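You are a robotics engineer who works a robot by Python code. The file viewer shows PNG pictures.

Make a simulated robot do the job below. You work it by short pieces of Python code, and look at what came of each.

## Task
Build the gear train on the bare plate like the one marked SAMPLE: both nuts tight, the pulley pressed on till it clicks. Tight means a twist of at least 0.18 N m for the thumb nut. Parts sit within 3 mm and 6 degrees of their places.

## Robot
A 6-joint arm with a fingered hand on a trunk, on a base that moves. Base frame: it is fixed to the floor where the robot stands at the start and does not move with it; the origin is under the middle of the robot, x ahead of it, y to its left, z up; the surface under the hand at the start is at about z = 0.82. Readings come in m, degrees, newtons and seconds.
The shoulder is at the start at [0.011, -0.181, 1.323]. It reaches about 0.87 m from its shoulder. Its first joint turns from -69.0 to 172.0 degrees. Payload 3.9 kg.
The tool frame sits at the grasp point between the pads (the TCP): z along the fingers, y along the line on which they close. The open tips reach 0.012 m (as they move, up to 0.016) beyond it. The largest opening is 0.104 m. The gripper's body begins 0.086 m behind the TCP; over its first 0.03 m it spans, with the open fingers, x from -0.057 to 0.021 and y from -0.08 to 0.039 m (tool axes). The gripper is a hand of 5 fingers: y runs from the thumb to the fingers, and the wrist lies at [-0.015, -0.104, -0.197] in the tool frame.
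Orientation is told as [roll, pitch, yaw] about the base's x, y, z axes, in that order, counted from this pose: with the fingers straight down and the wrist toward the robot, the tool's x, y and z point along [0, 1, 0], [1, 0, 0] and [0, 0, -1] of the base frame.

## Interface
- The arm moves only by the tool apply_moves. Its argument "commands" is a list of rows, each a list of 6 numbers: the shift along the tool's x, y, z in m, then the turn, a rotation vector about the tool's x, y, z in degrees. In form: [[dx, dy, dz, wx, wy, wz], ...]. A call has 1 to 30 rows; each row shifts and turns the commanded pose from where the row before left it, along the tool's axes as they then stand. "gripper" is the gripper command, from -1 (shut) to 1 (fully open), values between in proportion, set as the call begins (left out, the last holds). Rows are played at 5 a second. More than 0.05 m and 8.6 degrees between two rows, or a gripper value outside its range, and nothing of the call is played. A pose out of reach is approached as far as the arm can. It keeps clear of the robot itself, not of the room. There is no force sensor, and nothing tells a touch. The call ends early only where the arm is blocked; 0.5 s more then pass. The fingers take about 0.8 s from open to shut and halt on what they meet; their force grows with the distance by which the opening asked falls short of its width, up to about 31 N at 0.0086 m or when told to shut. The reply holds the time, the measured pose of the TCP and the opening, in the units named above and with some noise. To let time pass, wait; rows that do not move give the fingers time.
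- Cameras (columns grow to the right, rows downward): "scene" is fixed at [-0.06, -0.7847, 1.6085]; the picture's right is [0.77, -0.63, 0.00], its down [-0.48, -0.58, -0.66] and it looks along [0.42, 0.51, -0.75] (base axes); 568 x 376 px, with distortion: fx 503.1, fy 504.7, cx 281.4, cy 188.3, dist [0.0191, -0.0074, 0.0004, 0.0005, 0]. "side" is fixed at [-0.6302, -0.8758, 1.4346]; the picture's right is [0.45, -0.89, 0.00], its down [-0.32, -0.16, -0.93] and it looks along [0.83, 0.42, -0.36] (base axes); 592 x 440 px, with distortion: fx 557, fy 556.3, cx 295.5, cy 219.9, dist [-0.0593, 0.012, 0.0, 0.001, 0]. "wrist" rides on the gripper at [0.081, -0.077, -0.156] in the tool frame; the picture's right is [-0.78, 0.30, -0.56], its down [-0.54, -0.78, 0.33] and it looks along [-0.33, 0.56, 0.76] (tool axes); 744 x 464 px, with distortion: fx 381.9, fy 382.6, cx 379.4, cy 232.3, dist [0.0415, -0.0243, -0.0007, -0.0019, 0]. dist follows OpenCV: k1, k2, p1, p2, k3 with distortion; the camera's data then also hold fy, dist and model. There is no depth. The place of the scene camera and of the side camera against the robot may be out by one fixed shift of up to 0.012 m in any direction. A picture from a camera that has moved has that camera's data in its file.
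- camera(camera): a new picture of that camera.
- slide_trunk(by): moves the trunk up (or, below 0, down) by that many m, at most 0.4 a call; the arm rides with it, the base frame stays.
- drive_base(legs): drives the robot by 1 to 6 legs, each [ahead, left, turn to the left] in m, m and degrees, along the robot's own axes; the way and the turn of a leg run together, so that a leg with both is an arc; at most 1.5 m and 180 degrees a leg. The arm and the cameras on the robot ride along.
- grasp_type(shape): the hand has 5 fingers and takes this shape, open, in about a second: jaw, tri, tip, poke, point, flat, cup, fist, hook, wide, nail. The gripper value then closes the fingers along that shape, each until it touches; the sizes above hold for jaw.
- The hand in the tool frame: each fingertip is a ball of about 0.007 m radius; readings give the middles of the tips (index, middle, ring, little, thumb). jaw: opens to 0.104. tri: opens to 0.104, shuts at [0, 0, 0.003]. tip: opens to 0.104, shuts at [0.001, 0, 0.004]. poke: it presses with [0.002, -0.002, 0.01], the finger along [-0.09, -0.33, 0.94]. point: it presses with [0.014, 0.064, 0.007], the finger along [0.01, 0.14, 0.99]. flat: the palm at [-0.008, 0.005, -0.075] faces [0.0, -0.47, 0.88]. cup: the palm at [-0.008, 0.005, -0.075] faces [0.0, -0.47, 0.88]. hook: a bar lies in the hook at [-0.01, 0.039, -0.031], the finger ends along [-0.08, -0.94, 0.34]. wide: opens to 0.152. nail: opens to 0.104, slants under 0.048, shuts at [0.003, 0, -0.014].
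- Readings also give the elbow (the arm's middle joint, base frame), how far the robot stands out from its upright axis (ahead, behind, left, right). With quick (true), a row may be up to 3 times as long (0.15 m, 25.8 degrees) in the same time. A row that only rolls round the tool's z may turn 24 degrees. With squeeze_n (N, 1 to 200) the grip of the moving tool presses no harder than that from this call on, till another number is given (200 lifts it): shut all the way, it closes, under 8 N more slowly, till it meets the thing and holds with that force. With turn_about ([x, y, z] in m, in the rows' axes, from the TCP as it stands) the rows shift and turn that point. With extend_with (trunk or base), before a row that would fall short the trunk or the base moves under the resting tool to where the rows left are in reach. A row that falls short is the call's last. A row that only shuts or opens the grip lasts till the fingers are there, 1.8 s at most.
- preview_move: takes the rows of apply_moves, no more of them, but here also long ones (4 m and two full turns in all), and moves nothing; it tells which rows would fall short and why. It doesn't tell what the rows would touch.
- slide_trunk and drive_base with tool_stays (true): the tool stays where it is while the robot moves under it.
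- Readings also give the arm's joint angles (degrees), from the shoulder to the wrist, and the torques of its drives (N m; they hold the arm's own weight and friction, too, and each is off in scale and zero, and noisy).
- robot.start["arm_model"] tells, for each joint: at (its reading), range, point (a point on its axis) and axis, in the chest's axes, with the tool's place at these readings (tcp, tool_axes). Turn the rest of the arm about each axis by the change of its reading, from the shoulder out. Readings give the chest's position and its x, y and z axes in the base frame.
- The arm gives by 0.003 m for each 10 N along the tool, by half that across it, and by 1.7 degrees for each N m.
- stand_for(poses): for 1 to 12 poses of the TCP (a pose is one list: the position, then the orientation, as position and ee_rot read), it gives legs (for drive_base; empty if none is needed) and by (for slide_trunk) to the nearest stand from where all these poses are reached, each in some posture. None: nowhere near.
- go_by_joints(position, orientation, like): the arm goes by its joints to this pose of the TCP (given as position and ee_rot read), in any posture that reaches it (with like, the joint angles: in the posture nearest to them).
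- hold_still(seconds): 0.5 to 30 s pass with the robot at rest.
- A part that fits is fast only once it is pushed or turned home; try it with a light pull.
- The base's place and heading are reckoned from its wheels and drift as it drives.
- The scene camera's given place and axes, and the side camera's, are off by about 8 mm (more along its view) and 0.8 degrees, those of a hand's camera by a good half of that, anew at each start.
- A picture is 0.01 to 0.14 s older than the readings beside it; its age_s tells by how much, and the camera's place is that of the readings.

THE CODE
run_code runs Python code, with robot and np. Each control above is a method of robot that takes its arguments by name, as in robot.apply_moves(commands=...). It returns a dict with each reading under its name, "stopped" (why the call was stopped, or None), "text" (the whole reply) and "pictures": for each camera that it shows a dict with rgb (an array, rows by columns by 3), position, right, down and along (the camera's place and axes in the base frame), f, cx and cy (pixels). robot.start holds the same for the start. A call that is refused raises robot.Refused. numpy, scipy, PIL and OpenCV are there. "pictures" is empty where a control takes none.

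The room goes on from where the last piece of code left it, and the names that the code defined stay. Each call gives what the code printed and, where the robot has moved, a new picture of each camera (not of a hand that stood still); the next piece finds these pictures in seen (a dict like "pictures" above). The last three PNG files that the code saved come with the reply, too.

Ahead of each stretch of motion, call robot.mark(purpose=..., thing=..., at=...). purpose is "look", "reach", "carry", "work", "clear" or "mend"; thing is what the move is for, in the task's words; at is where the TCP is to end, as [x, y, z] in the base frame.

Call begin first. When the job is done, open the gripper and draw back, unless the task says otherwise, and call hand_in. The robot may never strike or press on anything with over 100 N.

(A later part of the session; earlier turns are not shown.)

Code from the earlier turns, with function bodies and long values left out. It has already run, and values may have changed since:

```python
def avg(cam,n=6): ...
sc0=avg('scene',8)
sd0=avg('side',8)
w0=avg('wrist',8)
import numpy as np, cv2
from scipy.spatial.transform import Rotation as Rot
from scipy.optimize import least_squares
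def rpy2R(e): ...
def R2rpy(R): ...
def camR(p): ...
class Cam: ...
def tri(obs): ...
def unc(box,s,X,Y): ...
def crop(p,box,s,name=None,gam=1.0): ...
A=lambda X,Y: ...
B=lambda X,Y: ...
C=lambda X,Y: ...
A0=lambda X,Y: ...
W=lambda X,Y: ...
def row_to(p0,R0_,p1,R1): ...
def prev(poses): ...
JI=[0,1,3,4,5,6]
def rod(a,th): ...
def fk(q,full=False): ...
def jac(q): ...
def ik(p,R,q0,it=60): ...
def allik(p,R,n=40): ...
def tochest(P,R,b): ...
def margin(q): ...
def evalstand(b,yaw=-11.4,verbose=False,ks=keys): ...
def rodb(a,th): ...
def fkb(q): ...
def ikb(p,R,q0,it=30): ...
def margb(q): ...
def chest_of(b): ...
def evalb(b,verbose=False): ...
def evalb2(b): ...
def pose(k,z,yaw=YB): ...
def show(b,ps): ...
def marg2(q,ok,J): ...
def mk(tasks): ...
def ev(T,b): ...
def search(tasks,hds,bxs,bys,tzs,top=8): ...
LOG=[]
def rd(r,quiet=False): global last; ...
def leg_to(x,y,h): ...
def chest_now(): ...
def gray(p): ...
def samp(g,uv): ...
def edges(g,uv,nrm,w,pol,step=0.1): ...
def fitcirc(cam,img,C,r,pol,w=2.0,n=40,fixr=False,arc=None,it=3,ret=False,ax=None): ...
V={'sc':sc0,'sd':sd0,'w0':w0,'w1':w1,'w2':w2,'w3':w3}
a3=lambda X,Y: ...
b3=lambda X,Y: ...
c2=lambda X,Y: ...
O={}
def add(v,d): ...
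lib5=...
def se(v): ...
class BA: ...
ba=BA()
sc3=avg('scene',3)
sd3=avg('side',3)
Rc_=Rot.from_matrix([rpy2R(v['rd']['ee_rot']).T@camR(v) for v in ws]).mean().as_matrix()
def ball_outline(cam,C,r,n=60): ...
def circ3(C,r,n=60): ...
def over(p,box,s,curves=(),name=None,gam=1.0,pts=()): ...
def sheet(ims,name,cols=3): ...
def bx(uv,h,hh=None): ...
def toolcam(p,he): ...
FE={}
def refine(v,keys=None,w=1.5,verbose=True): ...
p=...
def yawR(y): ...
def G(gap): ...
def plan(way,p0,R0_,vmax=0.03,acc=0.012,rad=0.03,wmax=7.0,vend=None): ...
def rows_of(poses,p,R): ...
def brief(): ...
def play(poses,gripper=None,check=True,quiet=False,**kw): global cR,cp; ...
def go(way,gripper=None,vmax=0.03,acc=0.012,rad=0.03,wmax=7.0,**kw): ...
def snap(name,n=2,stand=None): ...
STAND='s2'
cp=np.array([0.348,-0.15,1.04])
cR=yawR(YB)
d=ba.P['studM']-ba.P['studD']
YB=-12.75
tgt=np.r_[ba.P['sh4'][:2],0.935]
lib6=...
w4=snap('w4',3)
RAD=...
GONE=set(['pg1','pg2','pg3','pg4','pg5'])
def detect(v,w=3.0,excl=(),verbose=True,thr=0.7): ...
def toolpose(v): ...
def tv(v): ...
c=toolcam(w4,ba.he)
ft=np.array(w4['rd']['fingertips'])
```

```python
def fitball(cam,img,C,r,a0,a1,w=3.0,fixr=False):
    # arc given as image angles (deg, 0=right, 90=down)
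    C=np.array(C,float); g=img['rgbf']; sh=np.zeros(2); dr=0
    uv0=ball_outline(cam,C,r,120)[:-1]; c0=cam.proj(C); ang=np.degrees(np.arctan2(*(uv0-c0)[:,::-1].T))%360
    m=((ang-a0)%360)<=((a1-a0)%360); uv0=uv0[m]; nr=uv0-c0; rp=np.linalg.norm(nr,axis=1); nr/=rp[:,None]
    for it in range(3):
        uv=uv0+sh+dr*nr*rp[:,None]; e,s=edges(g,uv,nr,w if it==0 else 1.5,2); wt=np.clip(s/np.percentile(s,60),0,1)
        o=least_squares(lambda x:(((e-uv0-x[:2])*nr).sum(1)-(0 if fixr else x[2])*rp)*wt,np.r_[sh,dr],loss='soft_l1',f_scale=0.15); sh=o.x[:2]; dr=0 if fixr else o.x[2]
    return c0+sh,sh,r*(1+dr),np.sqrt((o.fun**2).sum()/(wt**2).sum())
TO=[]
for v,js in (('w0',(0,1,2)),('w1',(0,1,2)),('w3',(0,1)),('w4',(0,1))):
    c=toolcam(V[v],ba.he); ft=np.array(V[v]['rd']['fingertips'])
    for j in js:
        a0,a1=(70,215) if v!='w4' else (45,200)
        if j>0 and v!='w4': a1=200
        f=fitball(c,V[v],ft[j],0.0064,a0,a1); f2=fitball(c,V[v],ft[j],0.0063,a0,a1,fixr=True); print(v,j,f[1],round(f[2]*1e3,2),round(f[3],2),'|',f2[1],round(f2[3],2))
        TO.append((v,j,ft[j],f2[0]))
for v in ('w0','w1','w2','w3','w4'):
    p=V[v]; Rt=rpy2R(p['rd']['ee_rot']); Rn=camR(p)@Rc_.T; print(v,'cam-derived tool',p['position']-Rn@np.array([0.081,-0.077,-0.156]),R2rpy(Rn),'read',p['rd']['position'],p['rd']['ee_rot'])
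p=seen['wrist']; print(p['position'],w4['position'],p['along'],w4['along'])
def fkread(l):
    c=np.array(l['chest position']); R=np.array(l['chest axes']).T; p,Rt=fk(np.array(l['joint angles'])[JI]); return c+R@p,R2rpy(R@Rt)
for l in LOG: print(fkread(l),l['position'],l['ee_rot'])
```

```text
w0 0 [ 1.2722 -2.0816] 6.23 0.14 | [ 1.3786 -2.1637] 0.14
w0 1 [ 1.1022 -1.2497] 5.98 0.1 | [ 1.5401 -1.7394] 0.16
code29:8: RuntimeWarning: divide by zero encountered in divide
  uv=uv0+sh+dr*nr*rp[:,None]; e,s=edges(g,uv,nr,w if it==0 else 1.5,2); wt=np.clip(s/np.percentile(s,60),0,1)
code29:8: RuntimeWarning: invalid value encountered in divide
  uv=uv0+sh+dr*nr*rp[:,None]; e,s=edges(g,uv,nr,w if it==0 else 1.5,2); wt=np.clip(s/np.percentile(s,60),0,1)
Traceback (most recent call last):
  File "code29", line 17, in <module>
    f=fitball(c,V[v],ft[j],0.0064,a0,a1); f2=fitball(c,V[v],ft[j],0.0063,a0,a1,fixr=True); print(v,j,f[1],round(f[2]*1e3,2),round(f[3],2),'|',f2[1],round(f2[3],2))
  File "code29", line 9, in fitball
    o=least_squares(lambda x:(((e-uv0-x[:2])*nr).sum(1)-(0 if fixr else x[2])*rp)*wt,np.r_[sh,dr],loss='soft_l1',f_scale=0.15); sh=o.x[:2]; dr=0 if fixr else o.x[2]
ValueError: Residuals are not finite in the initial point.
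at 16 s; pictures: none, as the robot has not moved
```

```python
TO=[]
for v,js in (('w0',(0,1,2)),('w1',(0,1,2)),('w3',(0,1)),('w4',(0,1))):
    c=toolcam(V[v],ba.he); ft=np.array(V[v]['rd']['fingertips'])
    for j in js:
        a0,a1=(70,215) if v!='w4' else (45,200)
        if j>0 and v!='w4': a1=200
        try:
            f=fitball(c,V[v],ft[j],0.0061,a0,a1,w=4); f2=fitball(c,V[v],ft[j],0.0063,a0,a1,w=4,fixr=True); print(v,j,f[1],round(f[2]*1e3,2),round(f[3],2),'|',f2[1],round(f2[3],2))
            TO.append((v,j,ft[j],f2[0]))
        except Exception as e: print(v,j,'fail')
for v in ('w0','w1','w2','w3','w4'):
    p=V[v]; Rt=rpy2R(p['rd']['ee_rot']); Rn=camR(p)@Rc_.T; print(v,'cam-derived tool',p['position']-Rn@np.array([0.081,-0.077,-0.156]),R2rpy(Rn),'read',p['rd']['position'],p['rd']['ee_rot'])
p=seen['wrist']; print(p['position'],w4['position'],p['along'],w4['along'])
def fkread(l):
    c=np.array(l['chest position']); R=np.array(l['chest axes']).T; p,Rt=fk(np.array(l['joint angles'])[JI]); return c+R@p,R2rpy(R@Rt)
for l in LOG: print(fkread(l),l['position'],l['ee_rot'])
```

```text
w0 0 [ 1.2606 -2.0629] 6.22 0.14 | [ 1.3786 -2.1637] 0.14
w0 1 [ 1.1154 -1.2656] 5.99 0.1 | [ 1.5401 -1.7394] 0.16
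w0 2 [ 3.3745 -1.1901] 6.44 0.16 | [ 3.1612 -0.9514] 0.16
w1 0 [ 1.1714 -2.191 ] 6.39 0.12 | [ 1.0259 -2.0665] 0.12
w1 1 [ 1.7942 -2.2286] 6.69 0.07 | [ 1.2235 -1.7219] 0.14
w1 2 [ 1.9096 -1.5802] 6.12 0.07 | [ 2.1886 -1.7658] 0.08
w3 0 [ 0.2955 -1.9039] 6.6 0.13 | [-0.2558 -1.6248] 0.18
w3 1 [ 0.7712 -0.6175] 7.26 0.41 | [-0.6502  0.5447] 0.51
w4 0 [ 1.9869 -1.4193] 6.73 0.08 | [ 1.2472 -0.8584] 0.15
w4 1 [-0.2039 -1.95  ] 6.98 0.19 | [-0.5798 -0.5564] 0.21
w0 cam-derived tool [ 0.5322 -0.4697  1.0653] [0.1848 0.1417 0.0588] read [0.5338, -0.47, 1.0654] [0.2, 0.2, 0.0]
w1 cam-derived tool [ 0.434  -0.4009  1.0659] [ 0.2213  0.2654 -8.0882] read [0.4344, -0.4018, 1.0673] [0.2, 0.1, -8.0]
w2 cam-derived tool [ 0.3793 -0.1629  1.067 ] [ 0.0977 -0.1502 18.9492] read [0.381, -0.1631, 1.0678] [0.2, -0.2, 18.9]
w3 cam-derived tool [ 0.3474 -0.1489  1.0395] [ -0.0424   0.0048 -11.4529] read [0.3479, -0.1501, 1.0402] [-0.2, 0.2, -11.4]
w4 cam-derived tool [ 0.3822 -0.1104  0.9346] [ -0.1274   0.0638 -12.5667] read [0.3838, -0.1096, 0.9363] [-0.2, 0.1, -12.5]
[ 0.3249 -0.0143  1.0905] [ 0.3249 -0.0143  1.0905] [ 0.469  -0.4493 -0.7605] [ 0.469  -0.4493 -0.7605]
(array([ 0.4339, -0.3977,  1.0688]), array([-0.0719,  0.1956, -7.9447])) [0.4344, -0.4018, 1.0673] [0.2, 0.1, -8.0]
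(array([ 0.3785, -0.1585,  1.0715]), array([-0.1497, -0.3145, 18.8505])) [0.381, -0.1631, 1.0678] [0.2, -0.2, 18.9]
(array([ 0.3787, -0.1574,  1.0707]), array([-0.1716, -0.2273, 18.9688])) [0.3811, -0.163, 1.0666] [0.1, -0.1, 18.9]
(array([ 0.3441, -0.1478,  1.0434]), array([ -0.303 ,  -0.2144, -11.4068])) [0.3479, -0.1501, 1.0402] [-0.2, 0.2, -11.4]
(array([ 0.3804, -0.1078,  0.9398]), array([ -0.3312,  -0.1514, -12.5711])) [0.3838, -0.1096, 0.9363] [-0.2, 0.1, -12.5]
at 16 s; pictures: none, as the robot has not moved
```

```python
src=lib5.replace("            return np.concatenate(r)\n","            for f in s.extra: r.append(np.ravel(f(he,vw,st,lambda k:P[pi[k]])))\n            return np.concatenate(r)\n")
lib5=src; open('lib5.py','w').write(lib5); exec(lib5); ba.__class__=BA
TO=[t for t in TO if not (t[0]=='w3' and t[1]==1)]
def ex_tips(he,vw,st,P):
    c=toolcam(w0,he); return (c.proj(np.array([t[2] for t in TO]))-np.array([t[3] for t in TO]))/1.0
def toolpose_(v,he,vw,st):
    c=ba.cam(v,he,vw,st); tc=toolcam(V[v],he); R=c.R@tc.R.T; return c.t-R@tc.t,R
# fingertip centres in the fixed cameras (read off the overlay)
FO=[]
def fo(v,cn,j,box,s,X,Y): FO.append((v,cn,np.array(V[v]['rd']['fingertips'][j]),unc(box,s,X,Y)))
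sc4=avg('scene',3); sd4=avg('side',3)
ims=[];BX=[]
for vv,v in (((sc0,sd0),'w0'),((sc3,sd3),'w3'),((sc4,sd4),'w4')):
    p,R=toolpose(v); F=p+np.array(V[v]['rd']['fingertips'])@R.T
    for im,cn in zip(vv,('sc','sd')):
        c=ba.cam(cn); b=bx(c.proj((F[0]+F[4])/2),36,22); BX.append(b); ims.append(over(im,b,10,[ball_outline(c,f,0.0065) for f in F[[0,1,2,4]]],gam=0.7))
sheet(ims,'b.png',2)
ba.extra=[ex_tips]; ba.vsig=(0.0005,np.radians(0.1)); ba.solve(); print(ba.P['sh4'],ba.P['h1']); tv('w4')
```

```text
he [ 2.4    3.75   2.77  -0.103  0.227  0.22 ] +- [0.51  0.82  1.41  0.204 0.123 0.196]
stand s0 [ 2.43   4.13  -0.02  -0.003  0.002  0.357]
stand s1 [ 2.09   5.24   0.14   0.001 -0.002  0.511]
sc [21.96  10.65  -8.4    0.004  0.17  -0.825] n 47 med 0.16 [('SplNL', 2.5)]
sd [ 5.99  -2.06   1.85  -0.477  0.2   -0.275] n 44 med 0.26 []
w0 [ 0.01   0.01  -0.07  -0.039  0.018  0.002] n 12 med 0.11 []
w1 [ 0.01   0.01   0.38   0.055 -0.018  0.004] n 19 med 0.06 []
w2 [-0.19  -0.13  -0.31   0.026  0.013 -0.057] n 20 med 0.09 []
w3 [-0.08  -0.28   0.11  -0.01  -0.011  0.038] n 24 med 0.07 []
w4 [ 0.21   0.37  -0.1   -0.049 -0.01   0.008] n 11 med 0.04 []
[ 0.3837 -0.1103  0.9073] [ 0.395  -0.2175  0.8516]
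w4 tool [ 0.3832 -0.1113  0.9351] [ -0.1733   0.0435 -12.5587] read [0.3838, -0.1096, 0.9363] [-0.2, 0.1, -12.5]
at 16 s; pictures: b.png
```

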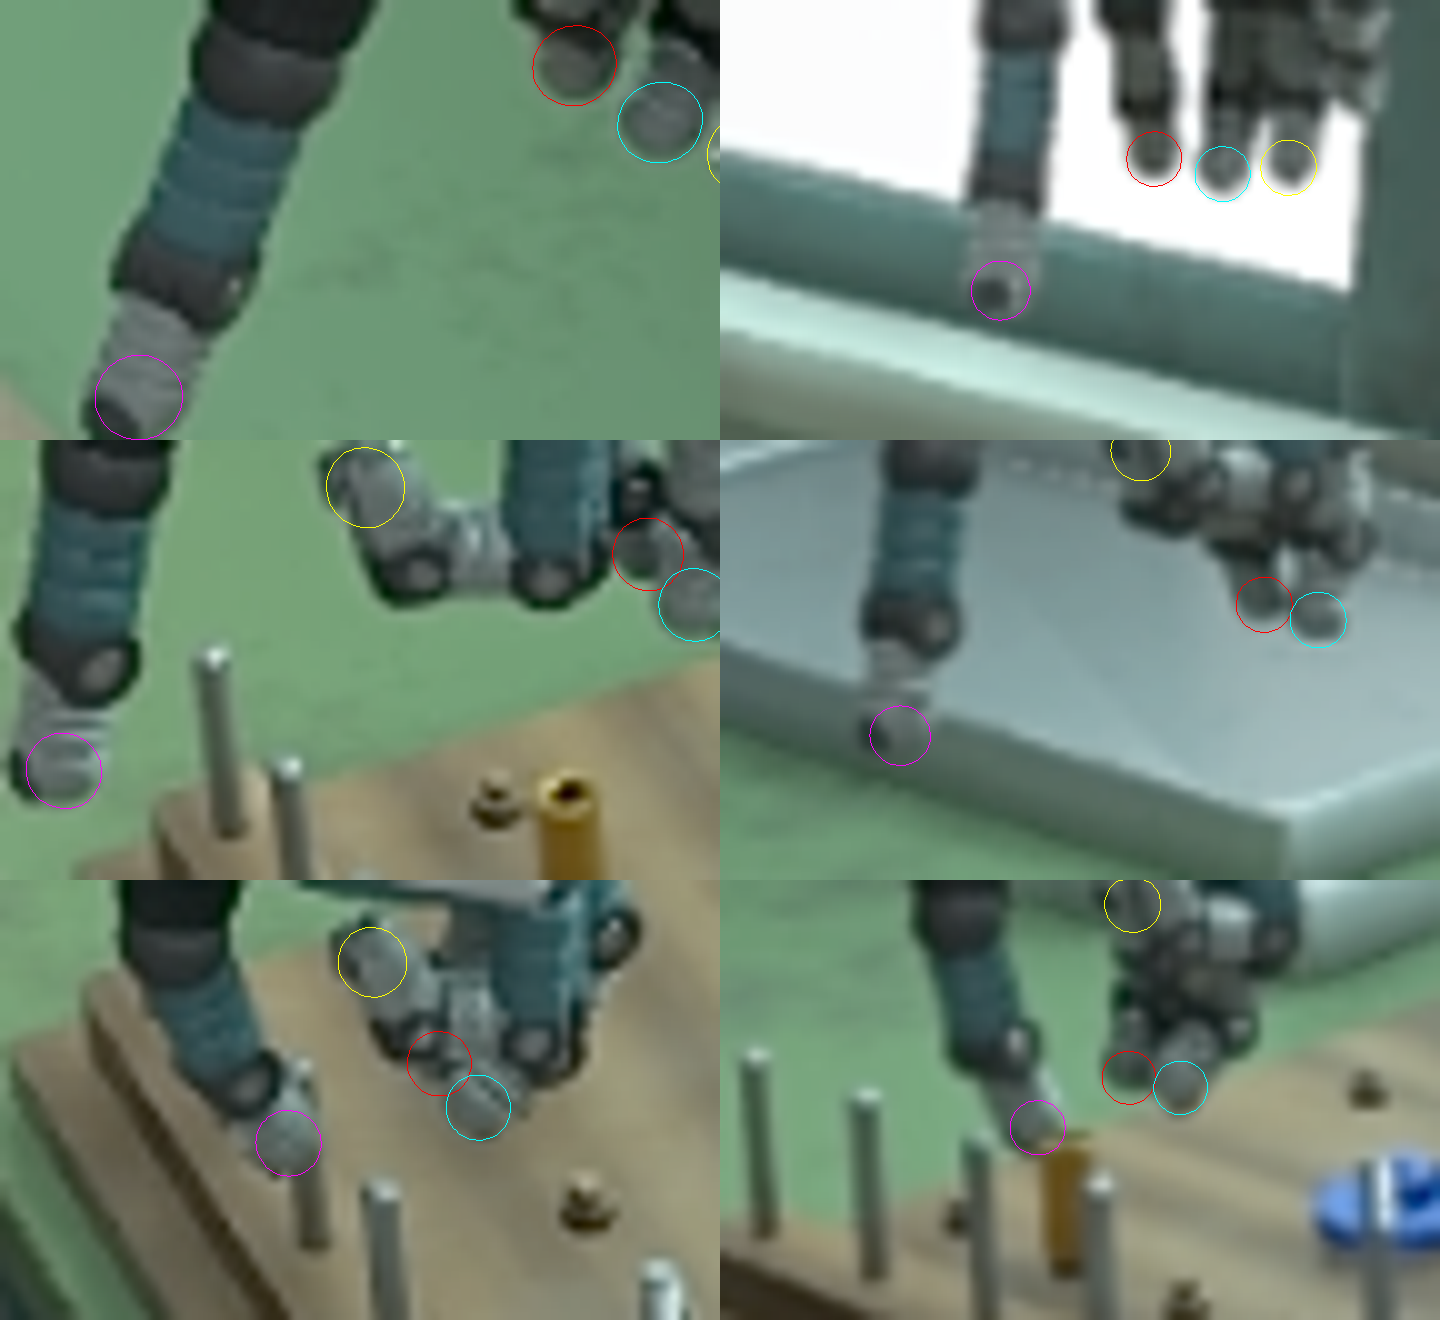

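```python
for i,(v,cn,j,X,Y) in enumerate([('w0','sc',0,574,61),('w0','sc',1,661,118),('w0','sd',0,1153,156),('w0','sd',1,1222,170),('w0','sd',2,1288,164),('w3','sc',1,695,603),('w3','sd',0,1262,600),('w3','sd',1,1316,616),('w4','sc',1,478,1104),('w4','sd',1,1180,1083)]):
    n=['w0','w3','w4'].index(v)*2+(cn=='sd'); fo(v,cn,j,BX[n],10,X-720*(n%2),Y-440*(n//2))
def ex_fixed(he,vw,st,P):
    r=[];tp={v:toolpose_(v,he,vw,st) for v in {f[0] for f in FO}}; cs={cn:ba.cam(cn,he,vw,st) for cn in('sc','sd')}
    for v,cn,f,uv in FO: r.append((cs[cn].proj(tp[v][0]+tp[v][1]@f)-uv)/0.5)
    return r
ba.extra=[ex_tips,ex_fixed]; ba.solve(); print(ba.P['sh4'],ba.P['h1']); tv('w4')
p4,R4=toolpose('w4'); off=cp-p4; print('cmd-true',off)
R=yawR(YB); tg=np.r_[ba.P['sh4'][:2],0.894]-R@[0,0.002,0]+0.6*off*[1,1,0]
r=go([(tg,R)],vmax=0.02,acc=0.008)
w5=snap('w5',3); detect('w5'); ba.solve(2); tv('w5')
p,R5=toolpose('w5'); print('shaft top in tool',R5.T@(ba.P['sh4']-p))
crop(w5,(290,215,440,385),8,'a.png',gam=0.7)
```

```text
he [ 2.29   3.94   1.56  -0.036  0.246  0.24 ] +- [0.5   0.77  0.94  0.188 0.121 0.193]
stand s0 [ 2.28   4.63  -0.04  -0.     0.003  0.353]
stand s1 [ 1.97   5.62   0.14   0.    -0.002  0.507]
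sc [21.73  12.95  -6.95  -0.059  0.175 -0.839] n 47 med 0.15 [('SplNL', 2.5)]
sd [ 6.49   0.02   2.55  -0.506  0.178 -0.283] n 44 med 0.26 []
w0 [ 0.01   0.01  -0.12  -0.023  0.022  0.002] n 12 med 0.13 []
w1 [ 0.01   0.01   0.39   0.049 -0.015  0.004] n 19 med 0.05 []
w2 [-0.09   0.11  -0.34   0.025  0.004 -0.054] n 20 med 0.09 []
w3 [-0.16  -0.37   0.05  -0.01  -0.014  0.038] n 24 med 0.07 []
w4 [ 0.2    0.22   0.03  -0.056 -0.01   0.006] n 11 med 0.04 []
[ 0.3831 -0.1097  0.9086] [ 0.3944 -0.2167  0.853 ]
w4 tool [ 0.3831 -0.1114  0.9352] [ -0.1802   0.0421 -12.5609] read [0.3838, -0.1096, 0.9363] [-0.2, 0.1, -12.5]
cmd-true [ 0.001   0.0019 -0.0002]
t 17.0 p [0.3811, -0.1095, 0.8929] e [-0.2, 0.2, -12.6] err mm [-0.6 -1.3 -1.1] gap 0.0202 q [23.0, 18.5, 0.0, 77.4, -0.3, -68.1, 29.1] tq [12.62, 6.6, 0.61, 7.9, -1.1, 0.67, 0.06]
w5 dpose [ 0.76 -0.28 -0.68] [-0.089 -0.003 -0.011] sh2:0.08 sh3:0.07 sp1:0.03 sp4:0.04 blue:0.02 yellow:0.03 nutA:0.03
he [ 2.43   3.88   1.82  -0.05   0.212  0.204] +- [0.48  0.75  0.82  0.183 0.115 0.189]
stand s0 [ 2.2    5.16  -0.06   0.     0.004  0.349]
stand s1 [ 1.95   6.03   0.14   0.    -0.002  0.504]
w4 [-0.02   0.26   0.22  -0.044 -0.012  0.01 ] n 11 med 0.04 []
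w5 [ 0.38  -0.18  -0.23  -0.032  0.012 -0.006] n 7 med 0.04 []
w5 tool [ 0.3809 -0.1093  0.8933] [ -0.1395   0.0905 -12.577 ] read [0.3811, -0.1095, 0.8929] [-0.2, 0.2, -12.6]
shaft top in tool [-0.      0.0021 -0.0156]
at 17 s; pictures: scene, wrist, side, a.png
```

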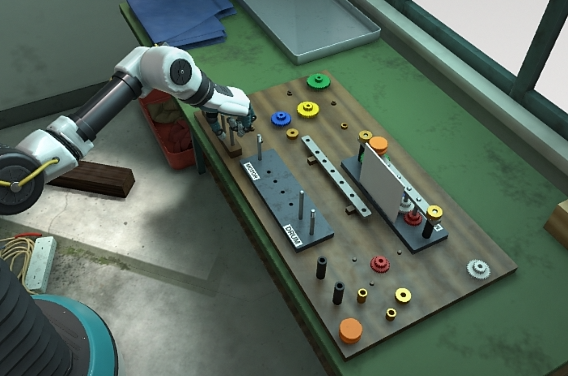

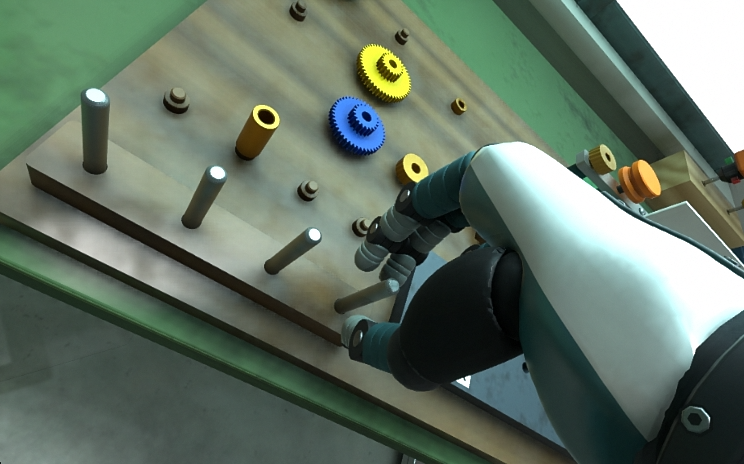

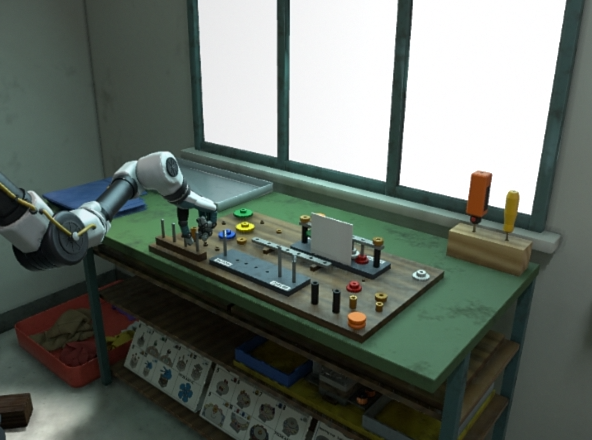

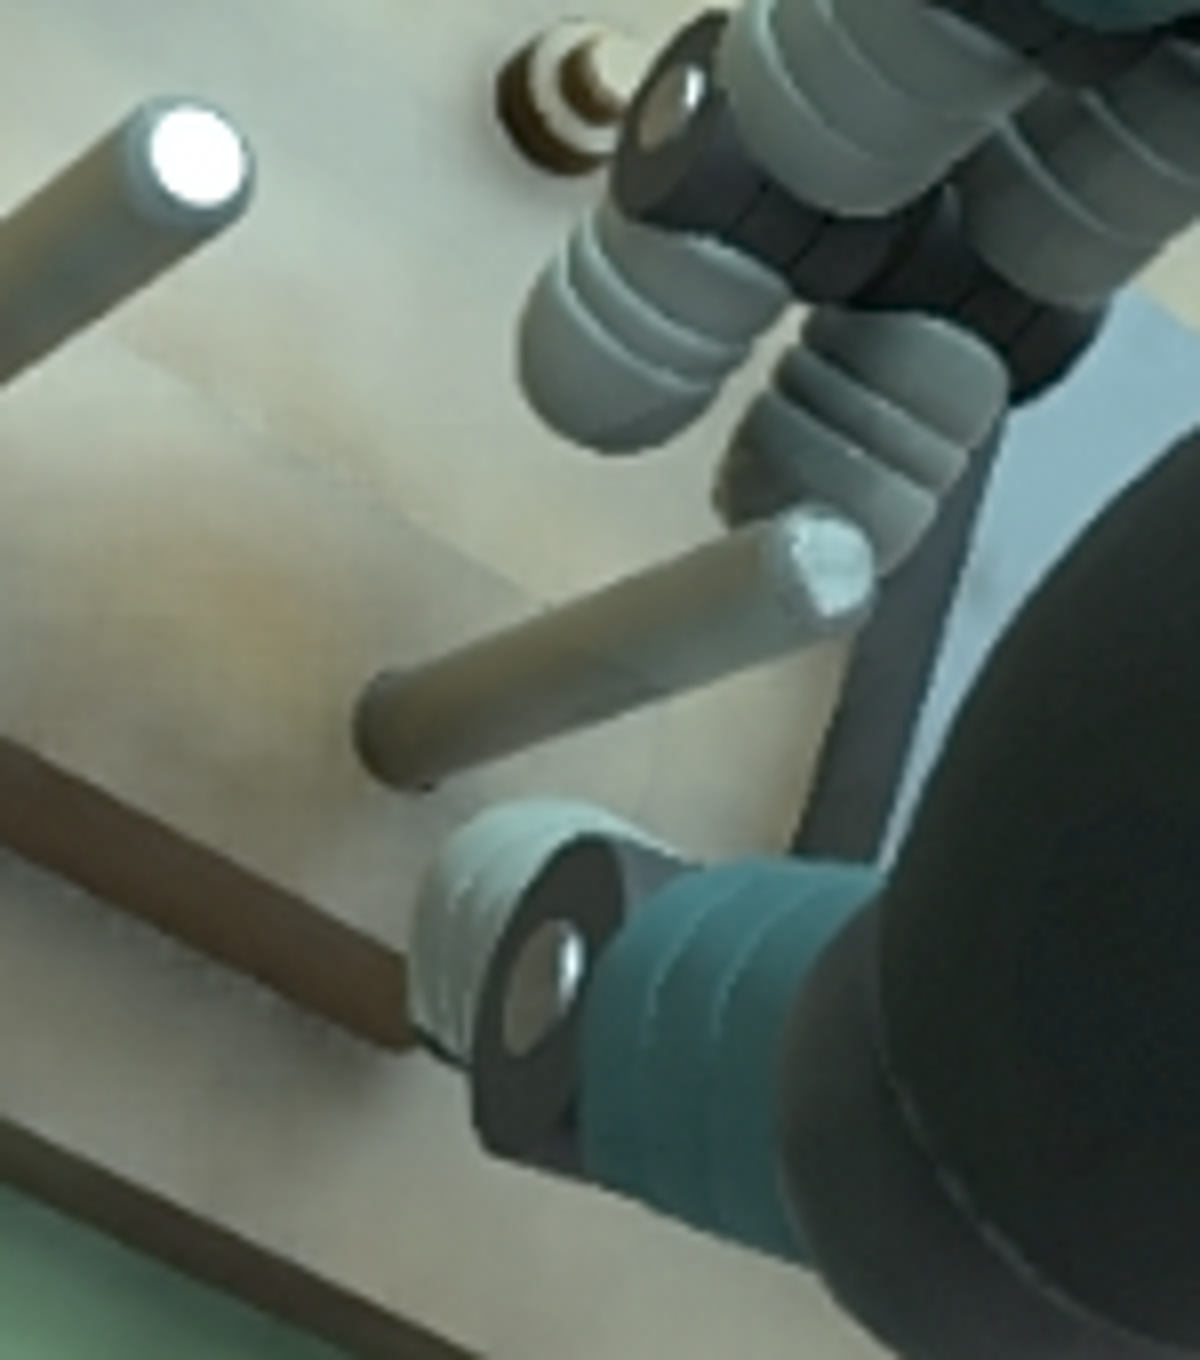

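```python
print(last['fingertips'])
def grip(g,n=1,**kw):
    r=rd(robot.apply_moves(commands=[[0,0,0,0,0,0]]*n,gripper=g,**kw),True); brief(); print('tips',last['fingertips'][0],last['fingertips'][1],last['fingertips'][4],r['stopped']); return r
r=grip(-1,squeeze_n=10); print(r['text'])
w6=snap('w6',3); detect('w6',excl=['sh4']); tv('w6')
crop(w6,(290,215,440,385),8,'a.png',gam=0.7)
```

```text
[[0.0083, 0.0186, 0.0046], [-0.0089, 0.0182, 0.0042], [-0.0252, -0.0072, -0.0555], [-0.0374, -0.0081, -0.0621], [0.0, -0.0191, 0.0028]]
t 18.9 p [0.3815, -0.1099, 0.8939] e [-0.3, 0.2, -12.6] err mm [-0.2 -1.7 -0.1] gap 0.0 q [23.0, 18.5, 0.0, 77.4, -0.5, -68.2, 29.0] tq [13.79, 5.14, 0.45, 7.94, -0.87, 0.91, 0.1]
tips [0.007, -0.0024, 0.0015] [-0.009, 0.0063, 0.0039] [-0.0009, -0.0084, 0.0028] None
time_s: 18.9
position: [0.3815, -0.1099, 0.8939]
ee_rot: [-0.3, 0.2, -12.6]
finger_gap: 0.0
shape: tri
fingertips: [[0.007, -0.0024, 0.0015], [-0.009, 0.0063, 0.0039], [-0.0243, -0.007, -0.0618], [-0.0359, -0.0072, -0.0679], [-0.0009, -0.0084, 0.0028]]
joint angles: [23.0, 18.5, 0.0, 77.4, -0.5, -68.2, 29.0]
joint torques: [13.79, 5.14, 0.45, 7.94, -0.87, 0.91, 0.1]
elbow: [-0.0309, -0.1087, 1.0467]
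joints allow a turn about the tool's z of: [80.0, -90.0]
trunk travel left (down, up): [-0.425, 0.032]
robot x, y, heading: [-0.2768, 0.1095, 18.6]
stands out: [0.595, 0.307, 0.284, 0.485]
chest position: [-0.3024, 0.0971, 1.3236]
chest axes: [[0.9464, 0.3231, -0.0043], [-0.3231, 0.9464, 0.0032], [0.0051, -0.0017, 1.0]]
w6 dpose [ 0.16 -0.36 -0.43] [-0.058 -0.177 -0.03 ] h3:0.06 sh2:0.02 sh3:0.06 sp1:0.05 sp4:0.10 blue:0.11 yellow:0.05 nutA:0.07
w6 tool [ 0.3808 -0.1102  0.8935] [ -0.2998   0.0581 -12.5829] read [0.3815, -0.1099, 0.8939] [-0.3, 0.2, -12.6]
at 19 s; pictures: scene, wrist, side, a.png
```

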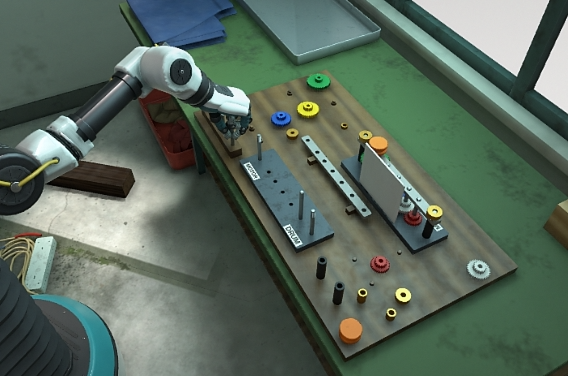

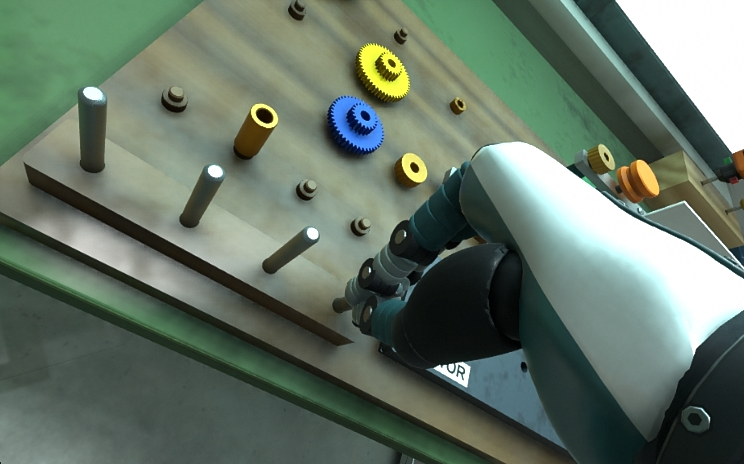

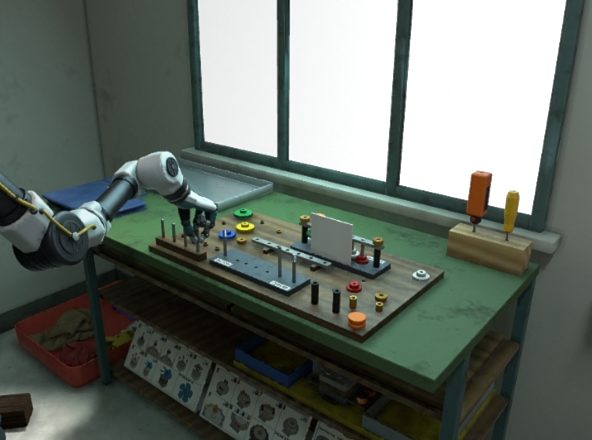

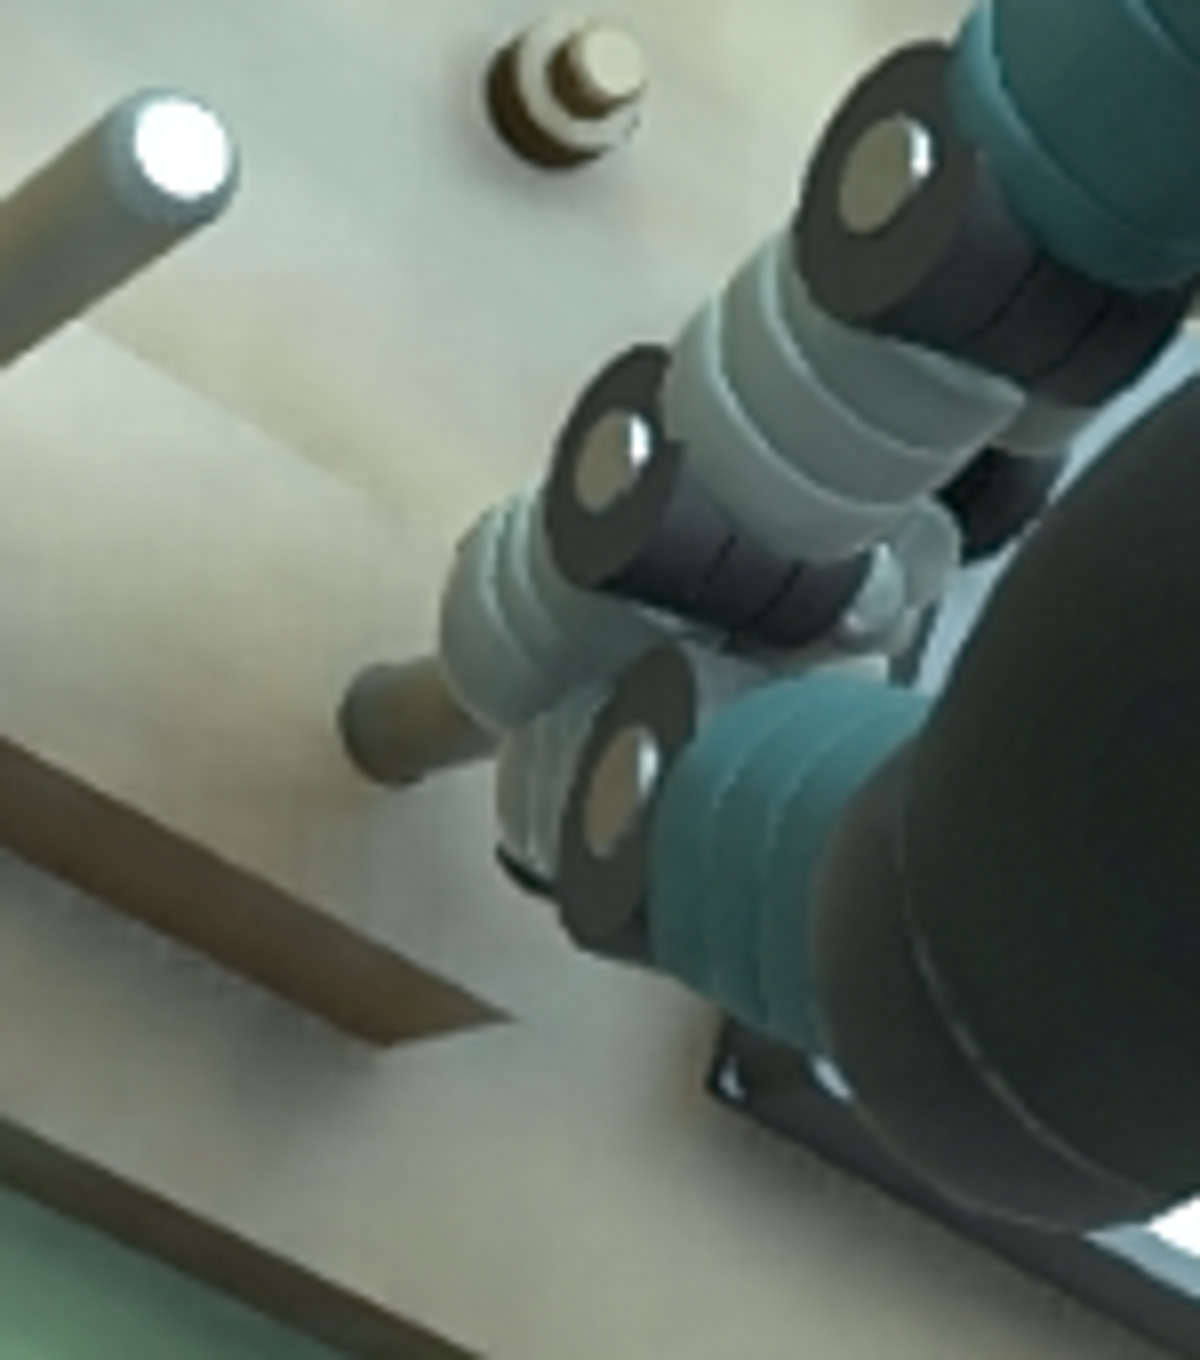

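```python
robot.mark(purpose='mend',thing='shaft',at=[0.382,-0.109,0.894])
r=rd(robot.grasp_type(shape='tip')); 
r=grip(G(0.018)); print(last['fingertips'])
w7=snap('w7',3); detect('w7'); tv('w7')
p,R5=toolpose('w7'); print('shaft top in tool',R5.T@(ba.P['sh4']-p))
c=toolcam(w7,ba.he); ft=np.array(last['fingertips'])
over(w7,(290,215,440,385),8,[ball_outline(c,f,0.0063) for f in ft[[0,4]]],'a.png',gam=0.7)
```

```text
time_s: 19.8
position: [0.3809, -0.1073, 0.8936]
ee_rot: [-0.1, 0.1, -12.5]
finger_gap: 0.0918
shape: tip
fingertips: [[0.0019, 0.0555, 0.0031], [-0.0093, -0.0056, -0.0438], [-0.025, -0.0068, -0.0569], [-0.0366, -0.0081, -0.0632], [0.0003, -0.0547, 0.0027]]
joint angles: [23.0, 18.5, 0.0, 77.5, -0.3, -68.1, 29.1]
joint torques: [11.85, 6.25, 0.26, 7.26, -0.98, 0.55, 0.04]
elbow: [-0.0309, -0.1071, 1.0446]
trunk travel left (down, up): [-0.425, 0.032]
robot x, y, heading: [-0.2768, 0.1095, 18.6]
stands out: [0.611, 0.307, 0.284, 0.485]
chest position: [-0.3024, 0.0975, 1.3236]
chest axes: [[0.9463, 0.3233, -0.0044], [-0.3233, 0.9463, 0.003], [0.0051, -0.0014, 1.0]]
t 21.8 p [0.3808, -0.1076, 0.8935] e [-0.2, 0.1, -12.6] err mm [-0.9  0.6 -0.5] gap 0.0192 q [23.0, 18.5, 0.0, 77.5, -0.3, -68.1, 29.1] tq [13.39, 6.22, 0.5, 7.33, -1.03, 0.64, -0.06]
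tips [0.0009, 0.0148, 0.004] [-0.0091, -0.0032, -0.0462] [-0.0001, -0.0171, 0.0033] None
[[0.0009, 0.0148, 0.004], [-0.0091, -0.0032, -0.0462], [-0.0255, -0.0071, -0.0548], [-0.0362, -0.008, -0.0618], [-0.0001, -0.0171, 0.0033]]
w7 dpose [ 0.21 -1.47 -0.58] [-0.057 -0.054  0.05 ] sh1:0.12 sh2:0.11 sh3:0.07 sp1:0.04 sp4:0.11 blue:0.07 yellow:0.12 nutA:0.09
w7 tool [ 0.3811 -0.1094  0.8938] [ -0.1626   0.0169 -12.5643] read [0.3808, -0.1076, 0.8935] [-0.2, 0.1, -12.6]
shaft top in tool [ 0.0001  0.0018 -0.0152]
at 22 s; pictures: scene, wrist, side, a.png
```

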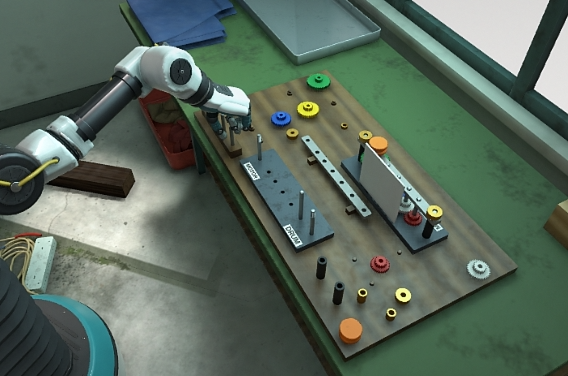

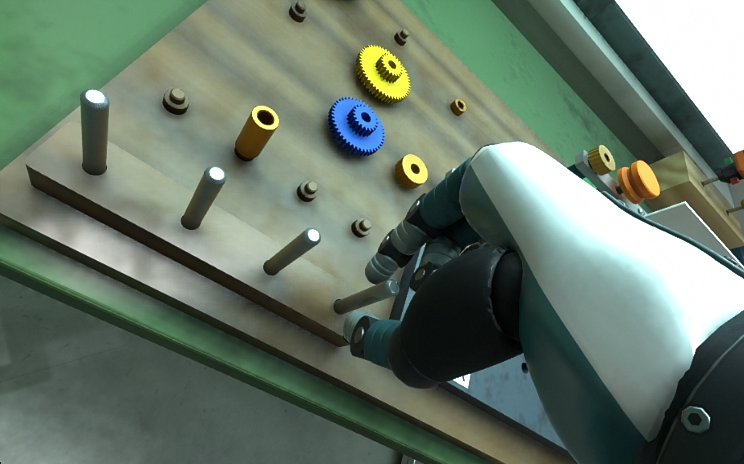

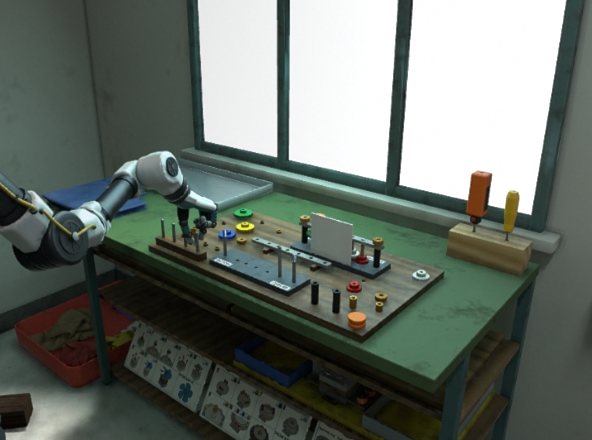

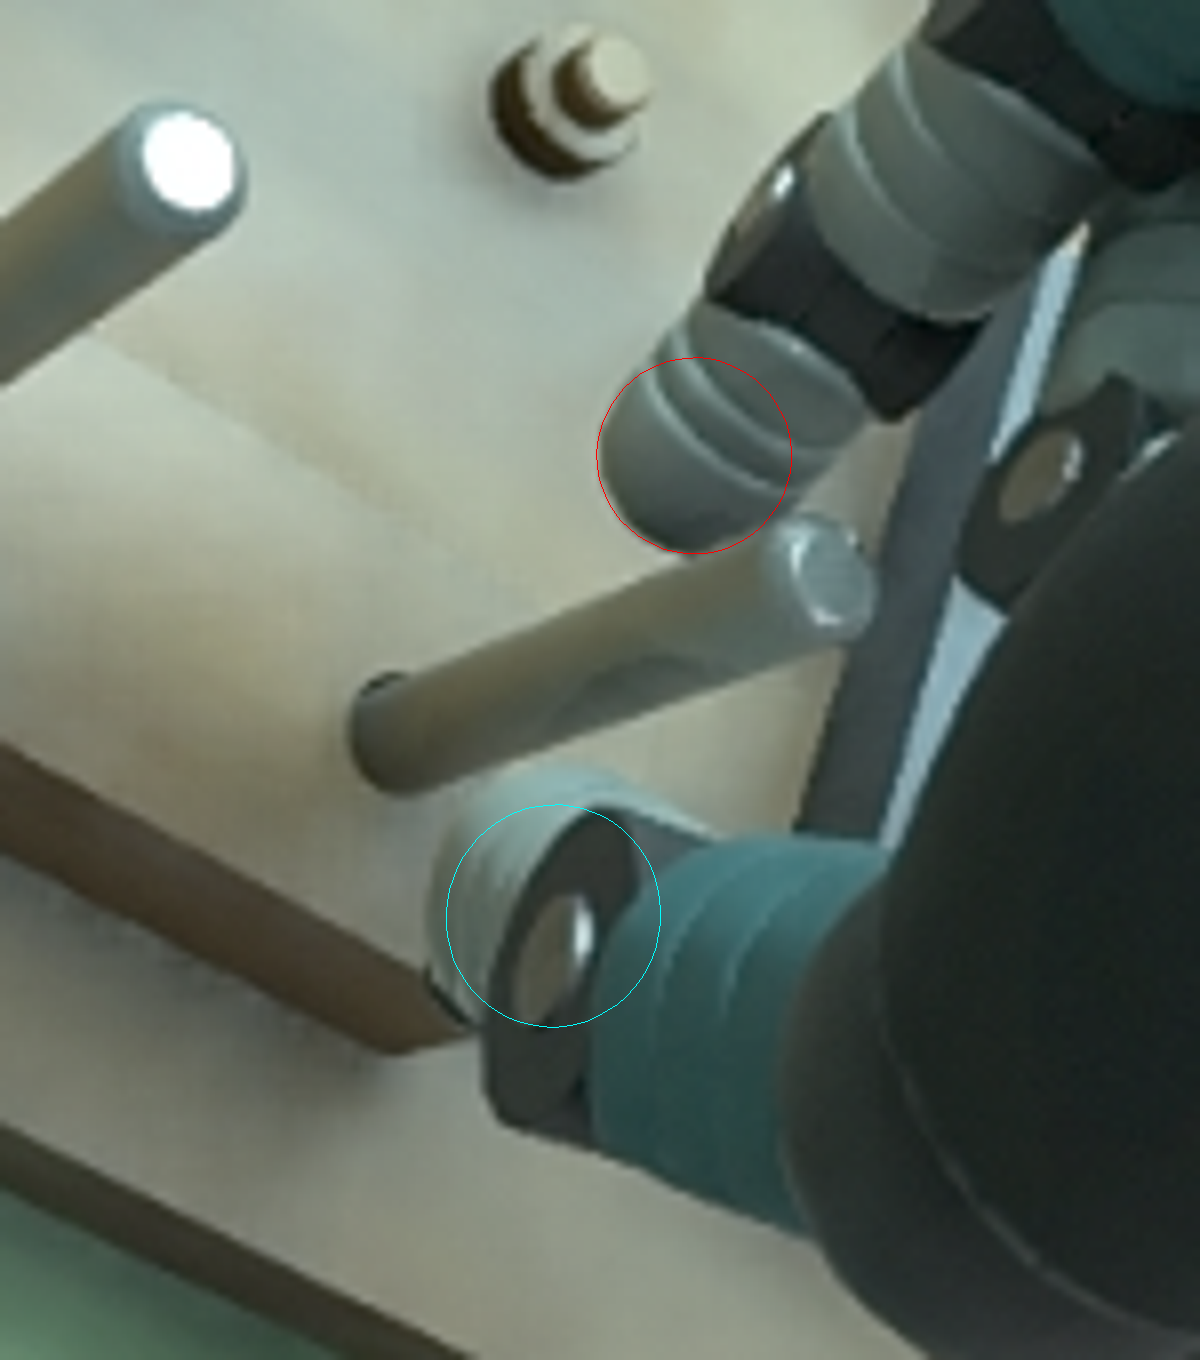

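```python
def cyl_lines(cam,Pa,Pb,r):
    Pa=np.array(Pa);Pb=np.array(Pb); ax=(Pb-Pa)/np.linalg.norm(Pb-Pa); n=np.cross(ax,(Pa+Pb)/2-cam.t); n/=np.linalg.norm(n); t=np.linspace(0,1,8)[:,None]
    return [cam.proj(Pa+(Pb-Pa)*t+s*r*n) for s in(1,-1)]
sc7=avg('scene',5); sd7=avg('side',5)
p,R=toolpose('w7'); F=p+np.array(last['fingertips'])@R.T; ims=[]
for im,cn in ((sc7,'sc'),(sd7,'sd')):
    c=ba.cam(cn); b=bx(c.proj(p),22,22); cv=[ball_outline(c,F[0],0.0063),ball_outline(c,F[4],0.0077)]
    for k in('sh3','sh4'): cv+=[(l,'yellow') for l in cyl_lines(c,ba.P[k],ba.P[k]-[0,0,0.048],0.004)]+[(c.proj(circ3(ba.P[k]-[0,0,0.001],0.004)),'yellow')]
    ims+=[over(im,b,16,cv,gam=0.7),crop(im,b,16,gam=0.7)]
sheet(ims,'b.png',2)
c=ba.cam('w7'); cv=[]
for k in('sh3','sh4'): cv+=[(l,'yellow') for l in cyl_lines(c,ba.P[k],ba.P[k]-[0,0,0.048],0.004)]+[(c.proj(circ3(ba.P[k],0.0028)),'red'),(c.proj(circ3(ba.P[k]-[0,0,0.048],0.0043)),'red')]
over(w7,(250,215,420,340),8,cv,'a.png',gam=0.7)
for k in ('sh1','sh2','sh3'): print(np.linalg.norm(ba.P[k]-ba.P['sh4']))
```

```text
0.13192724586539503
0.08791732964270003
0.043865596376341846
at 22 s; pictures: b.png, a.png
```

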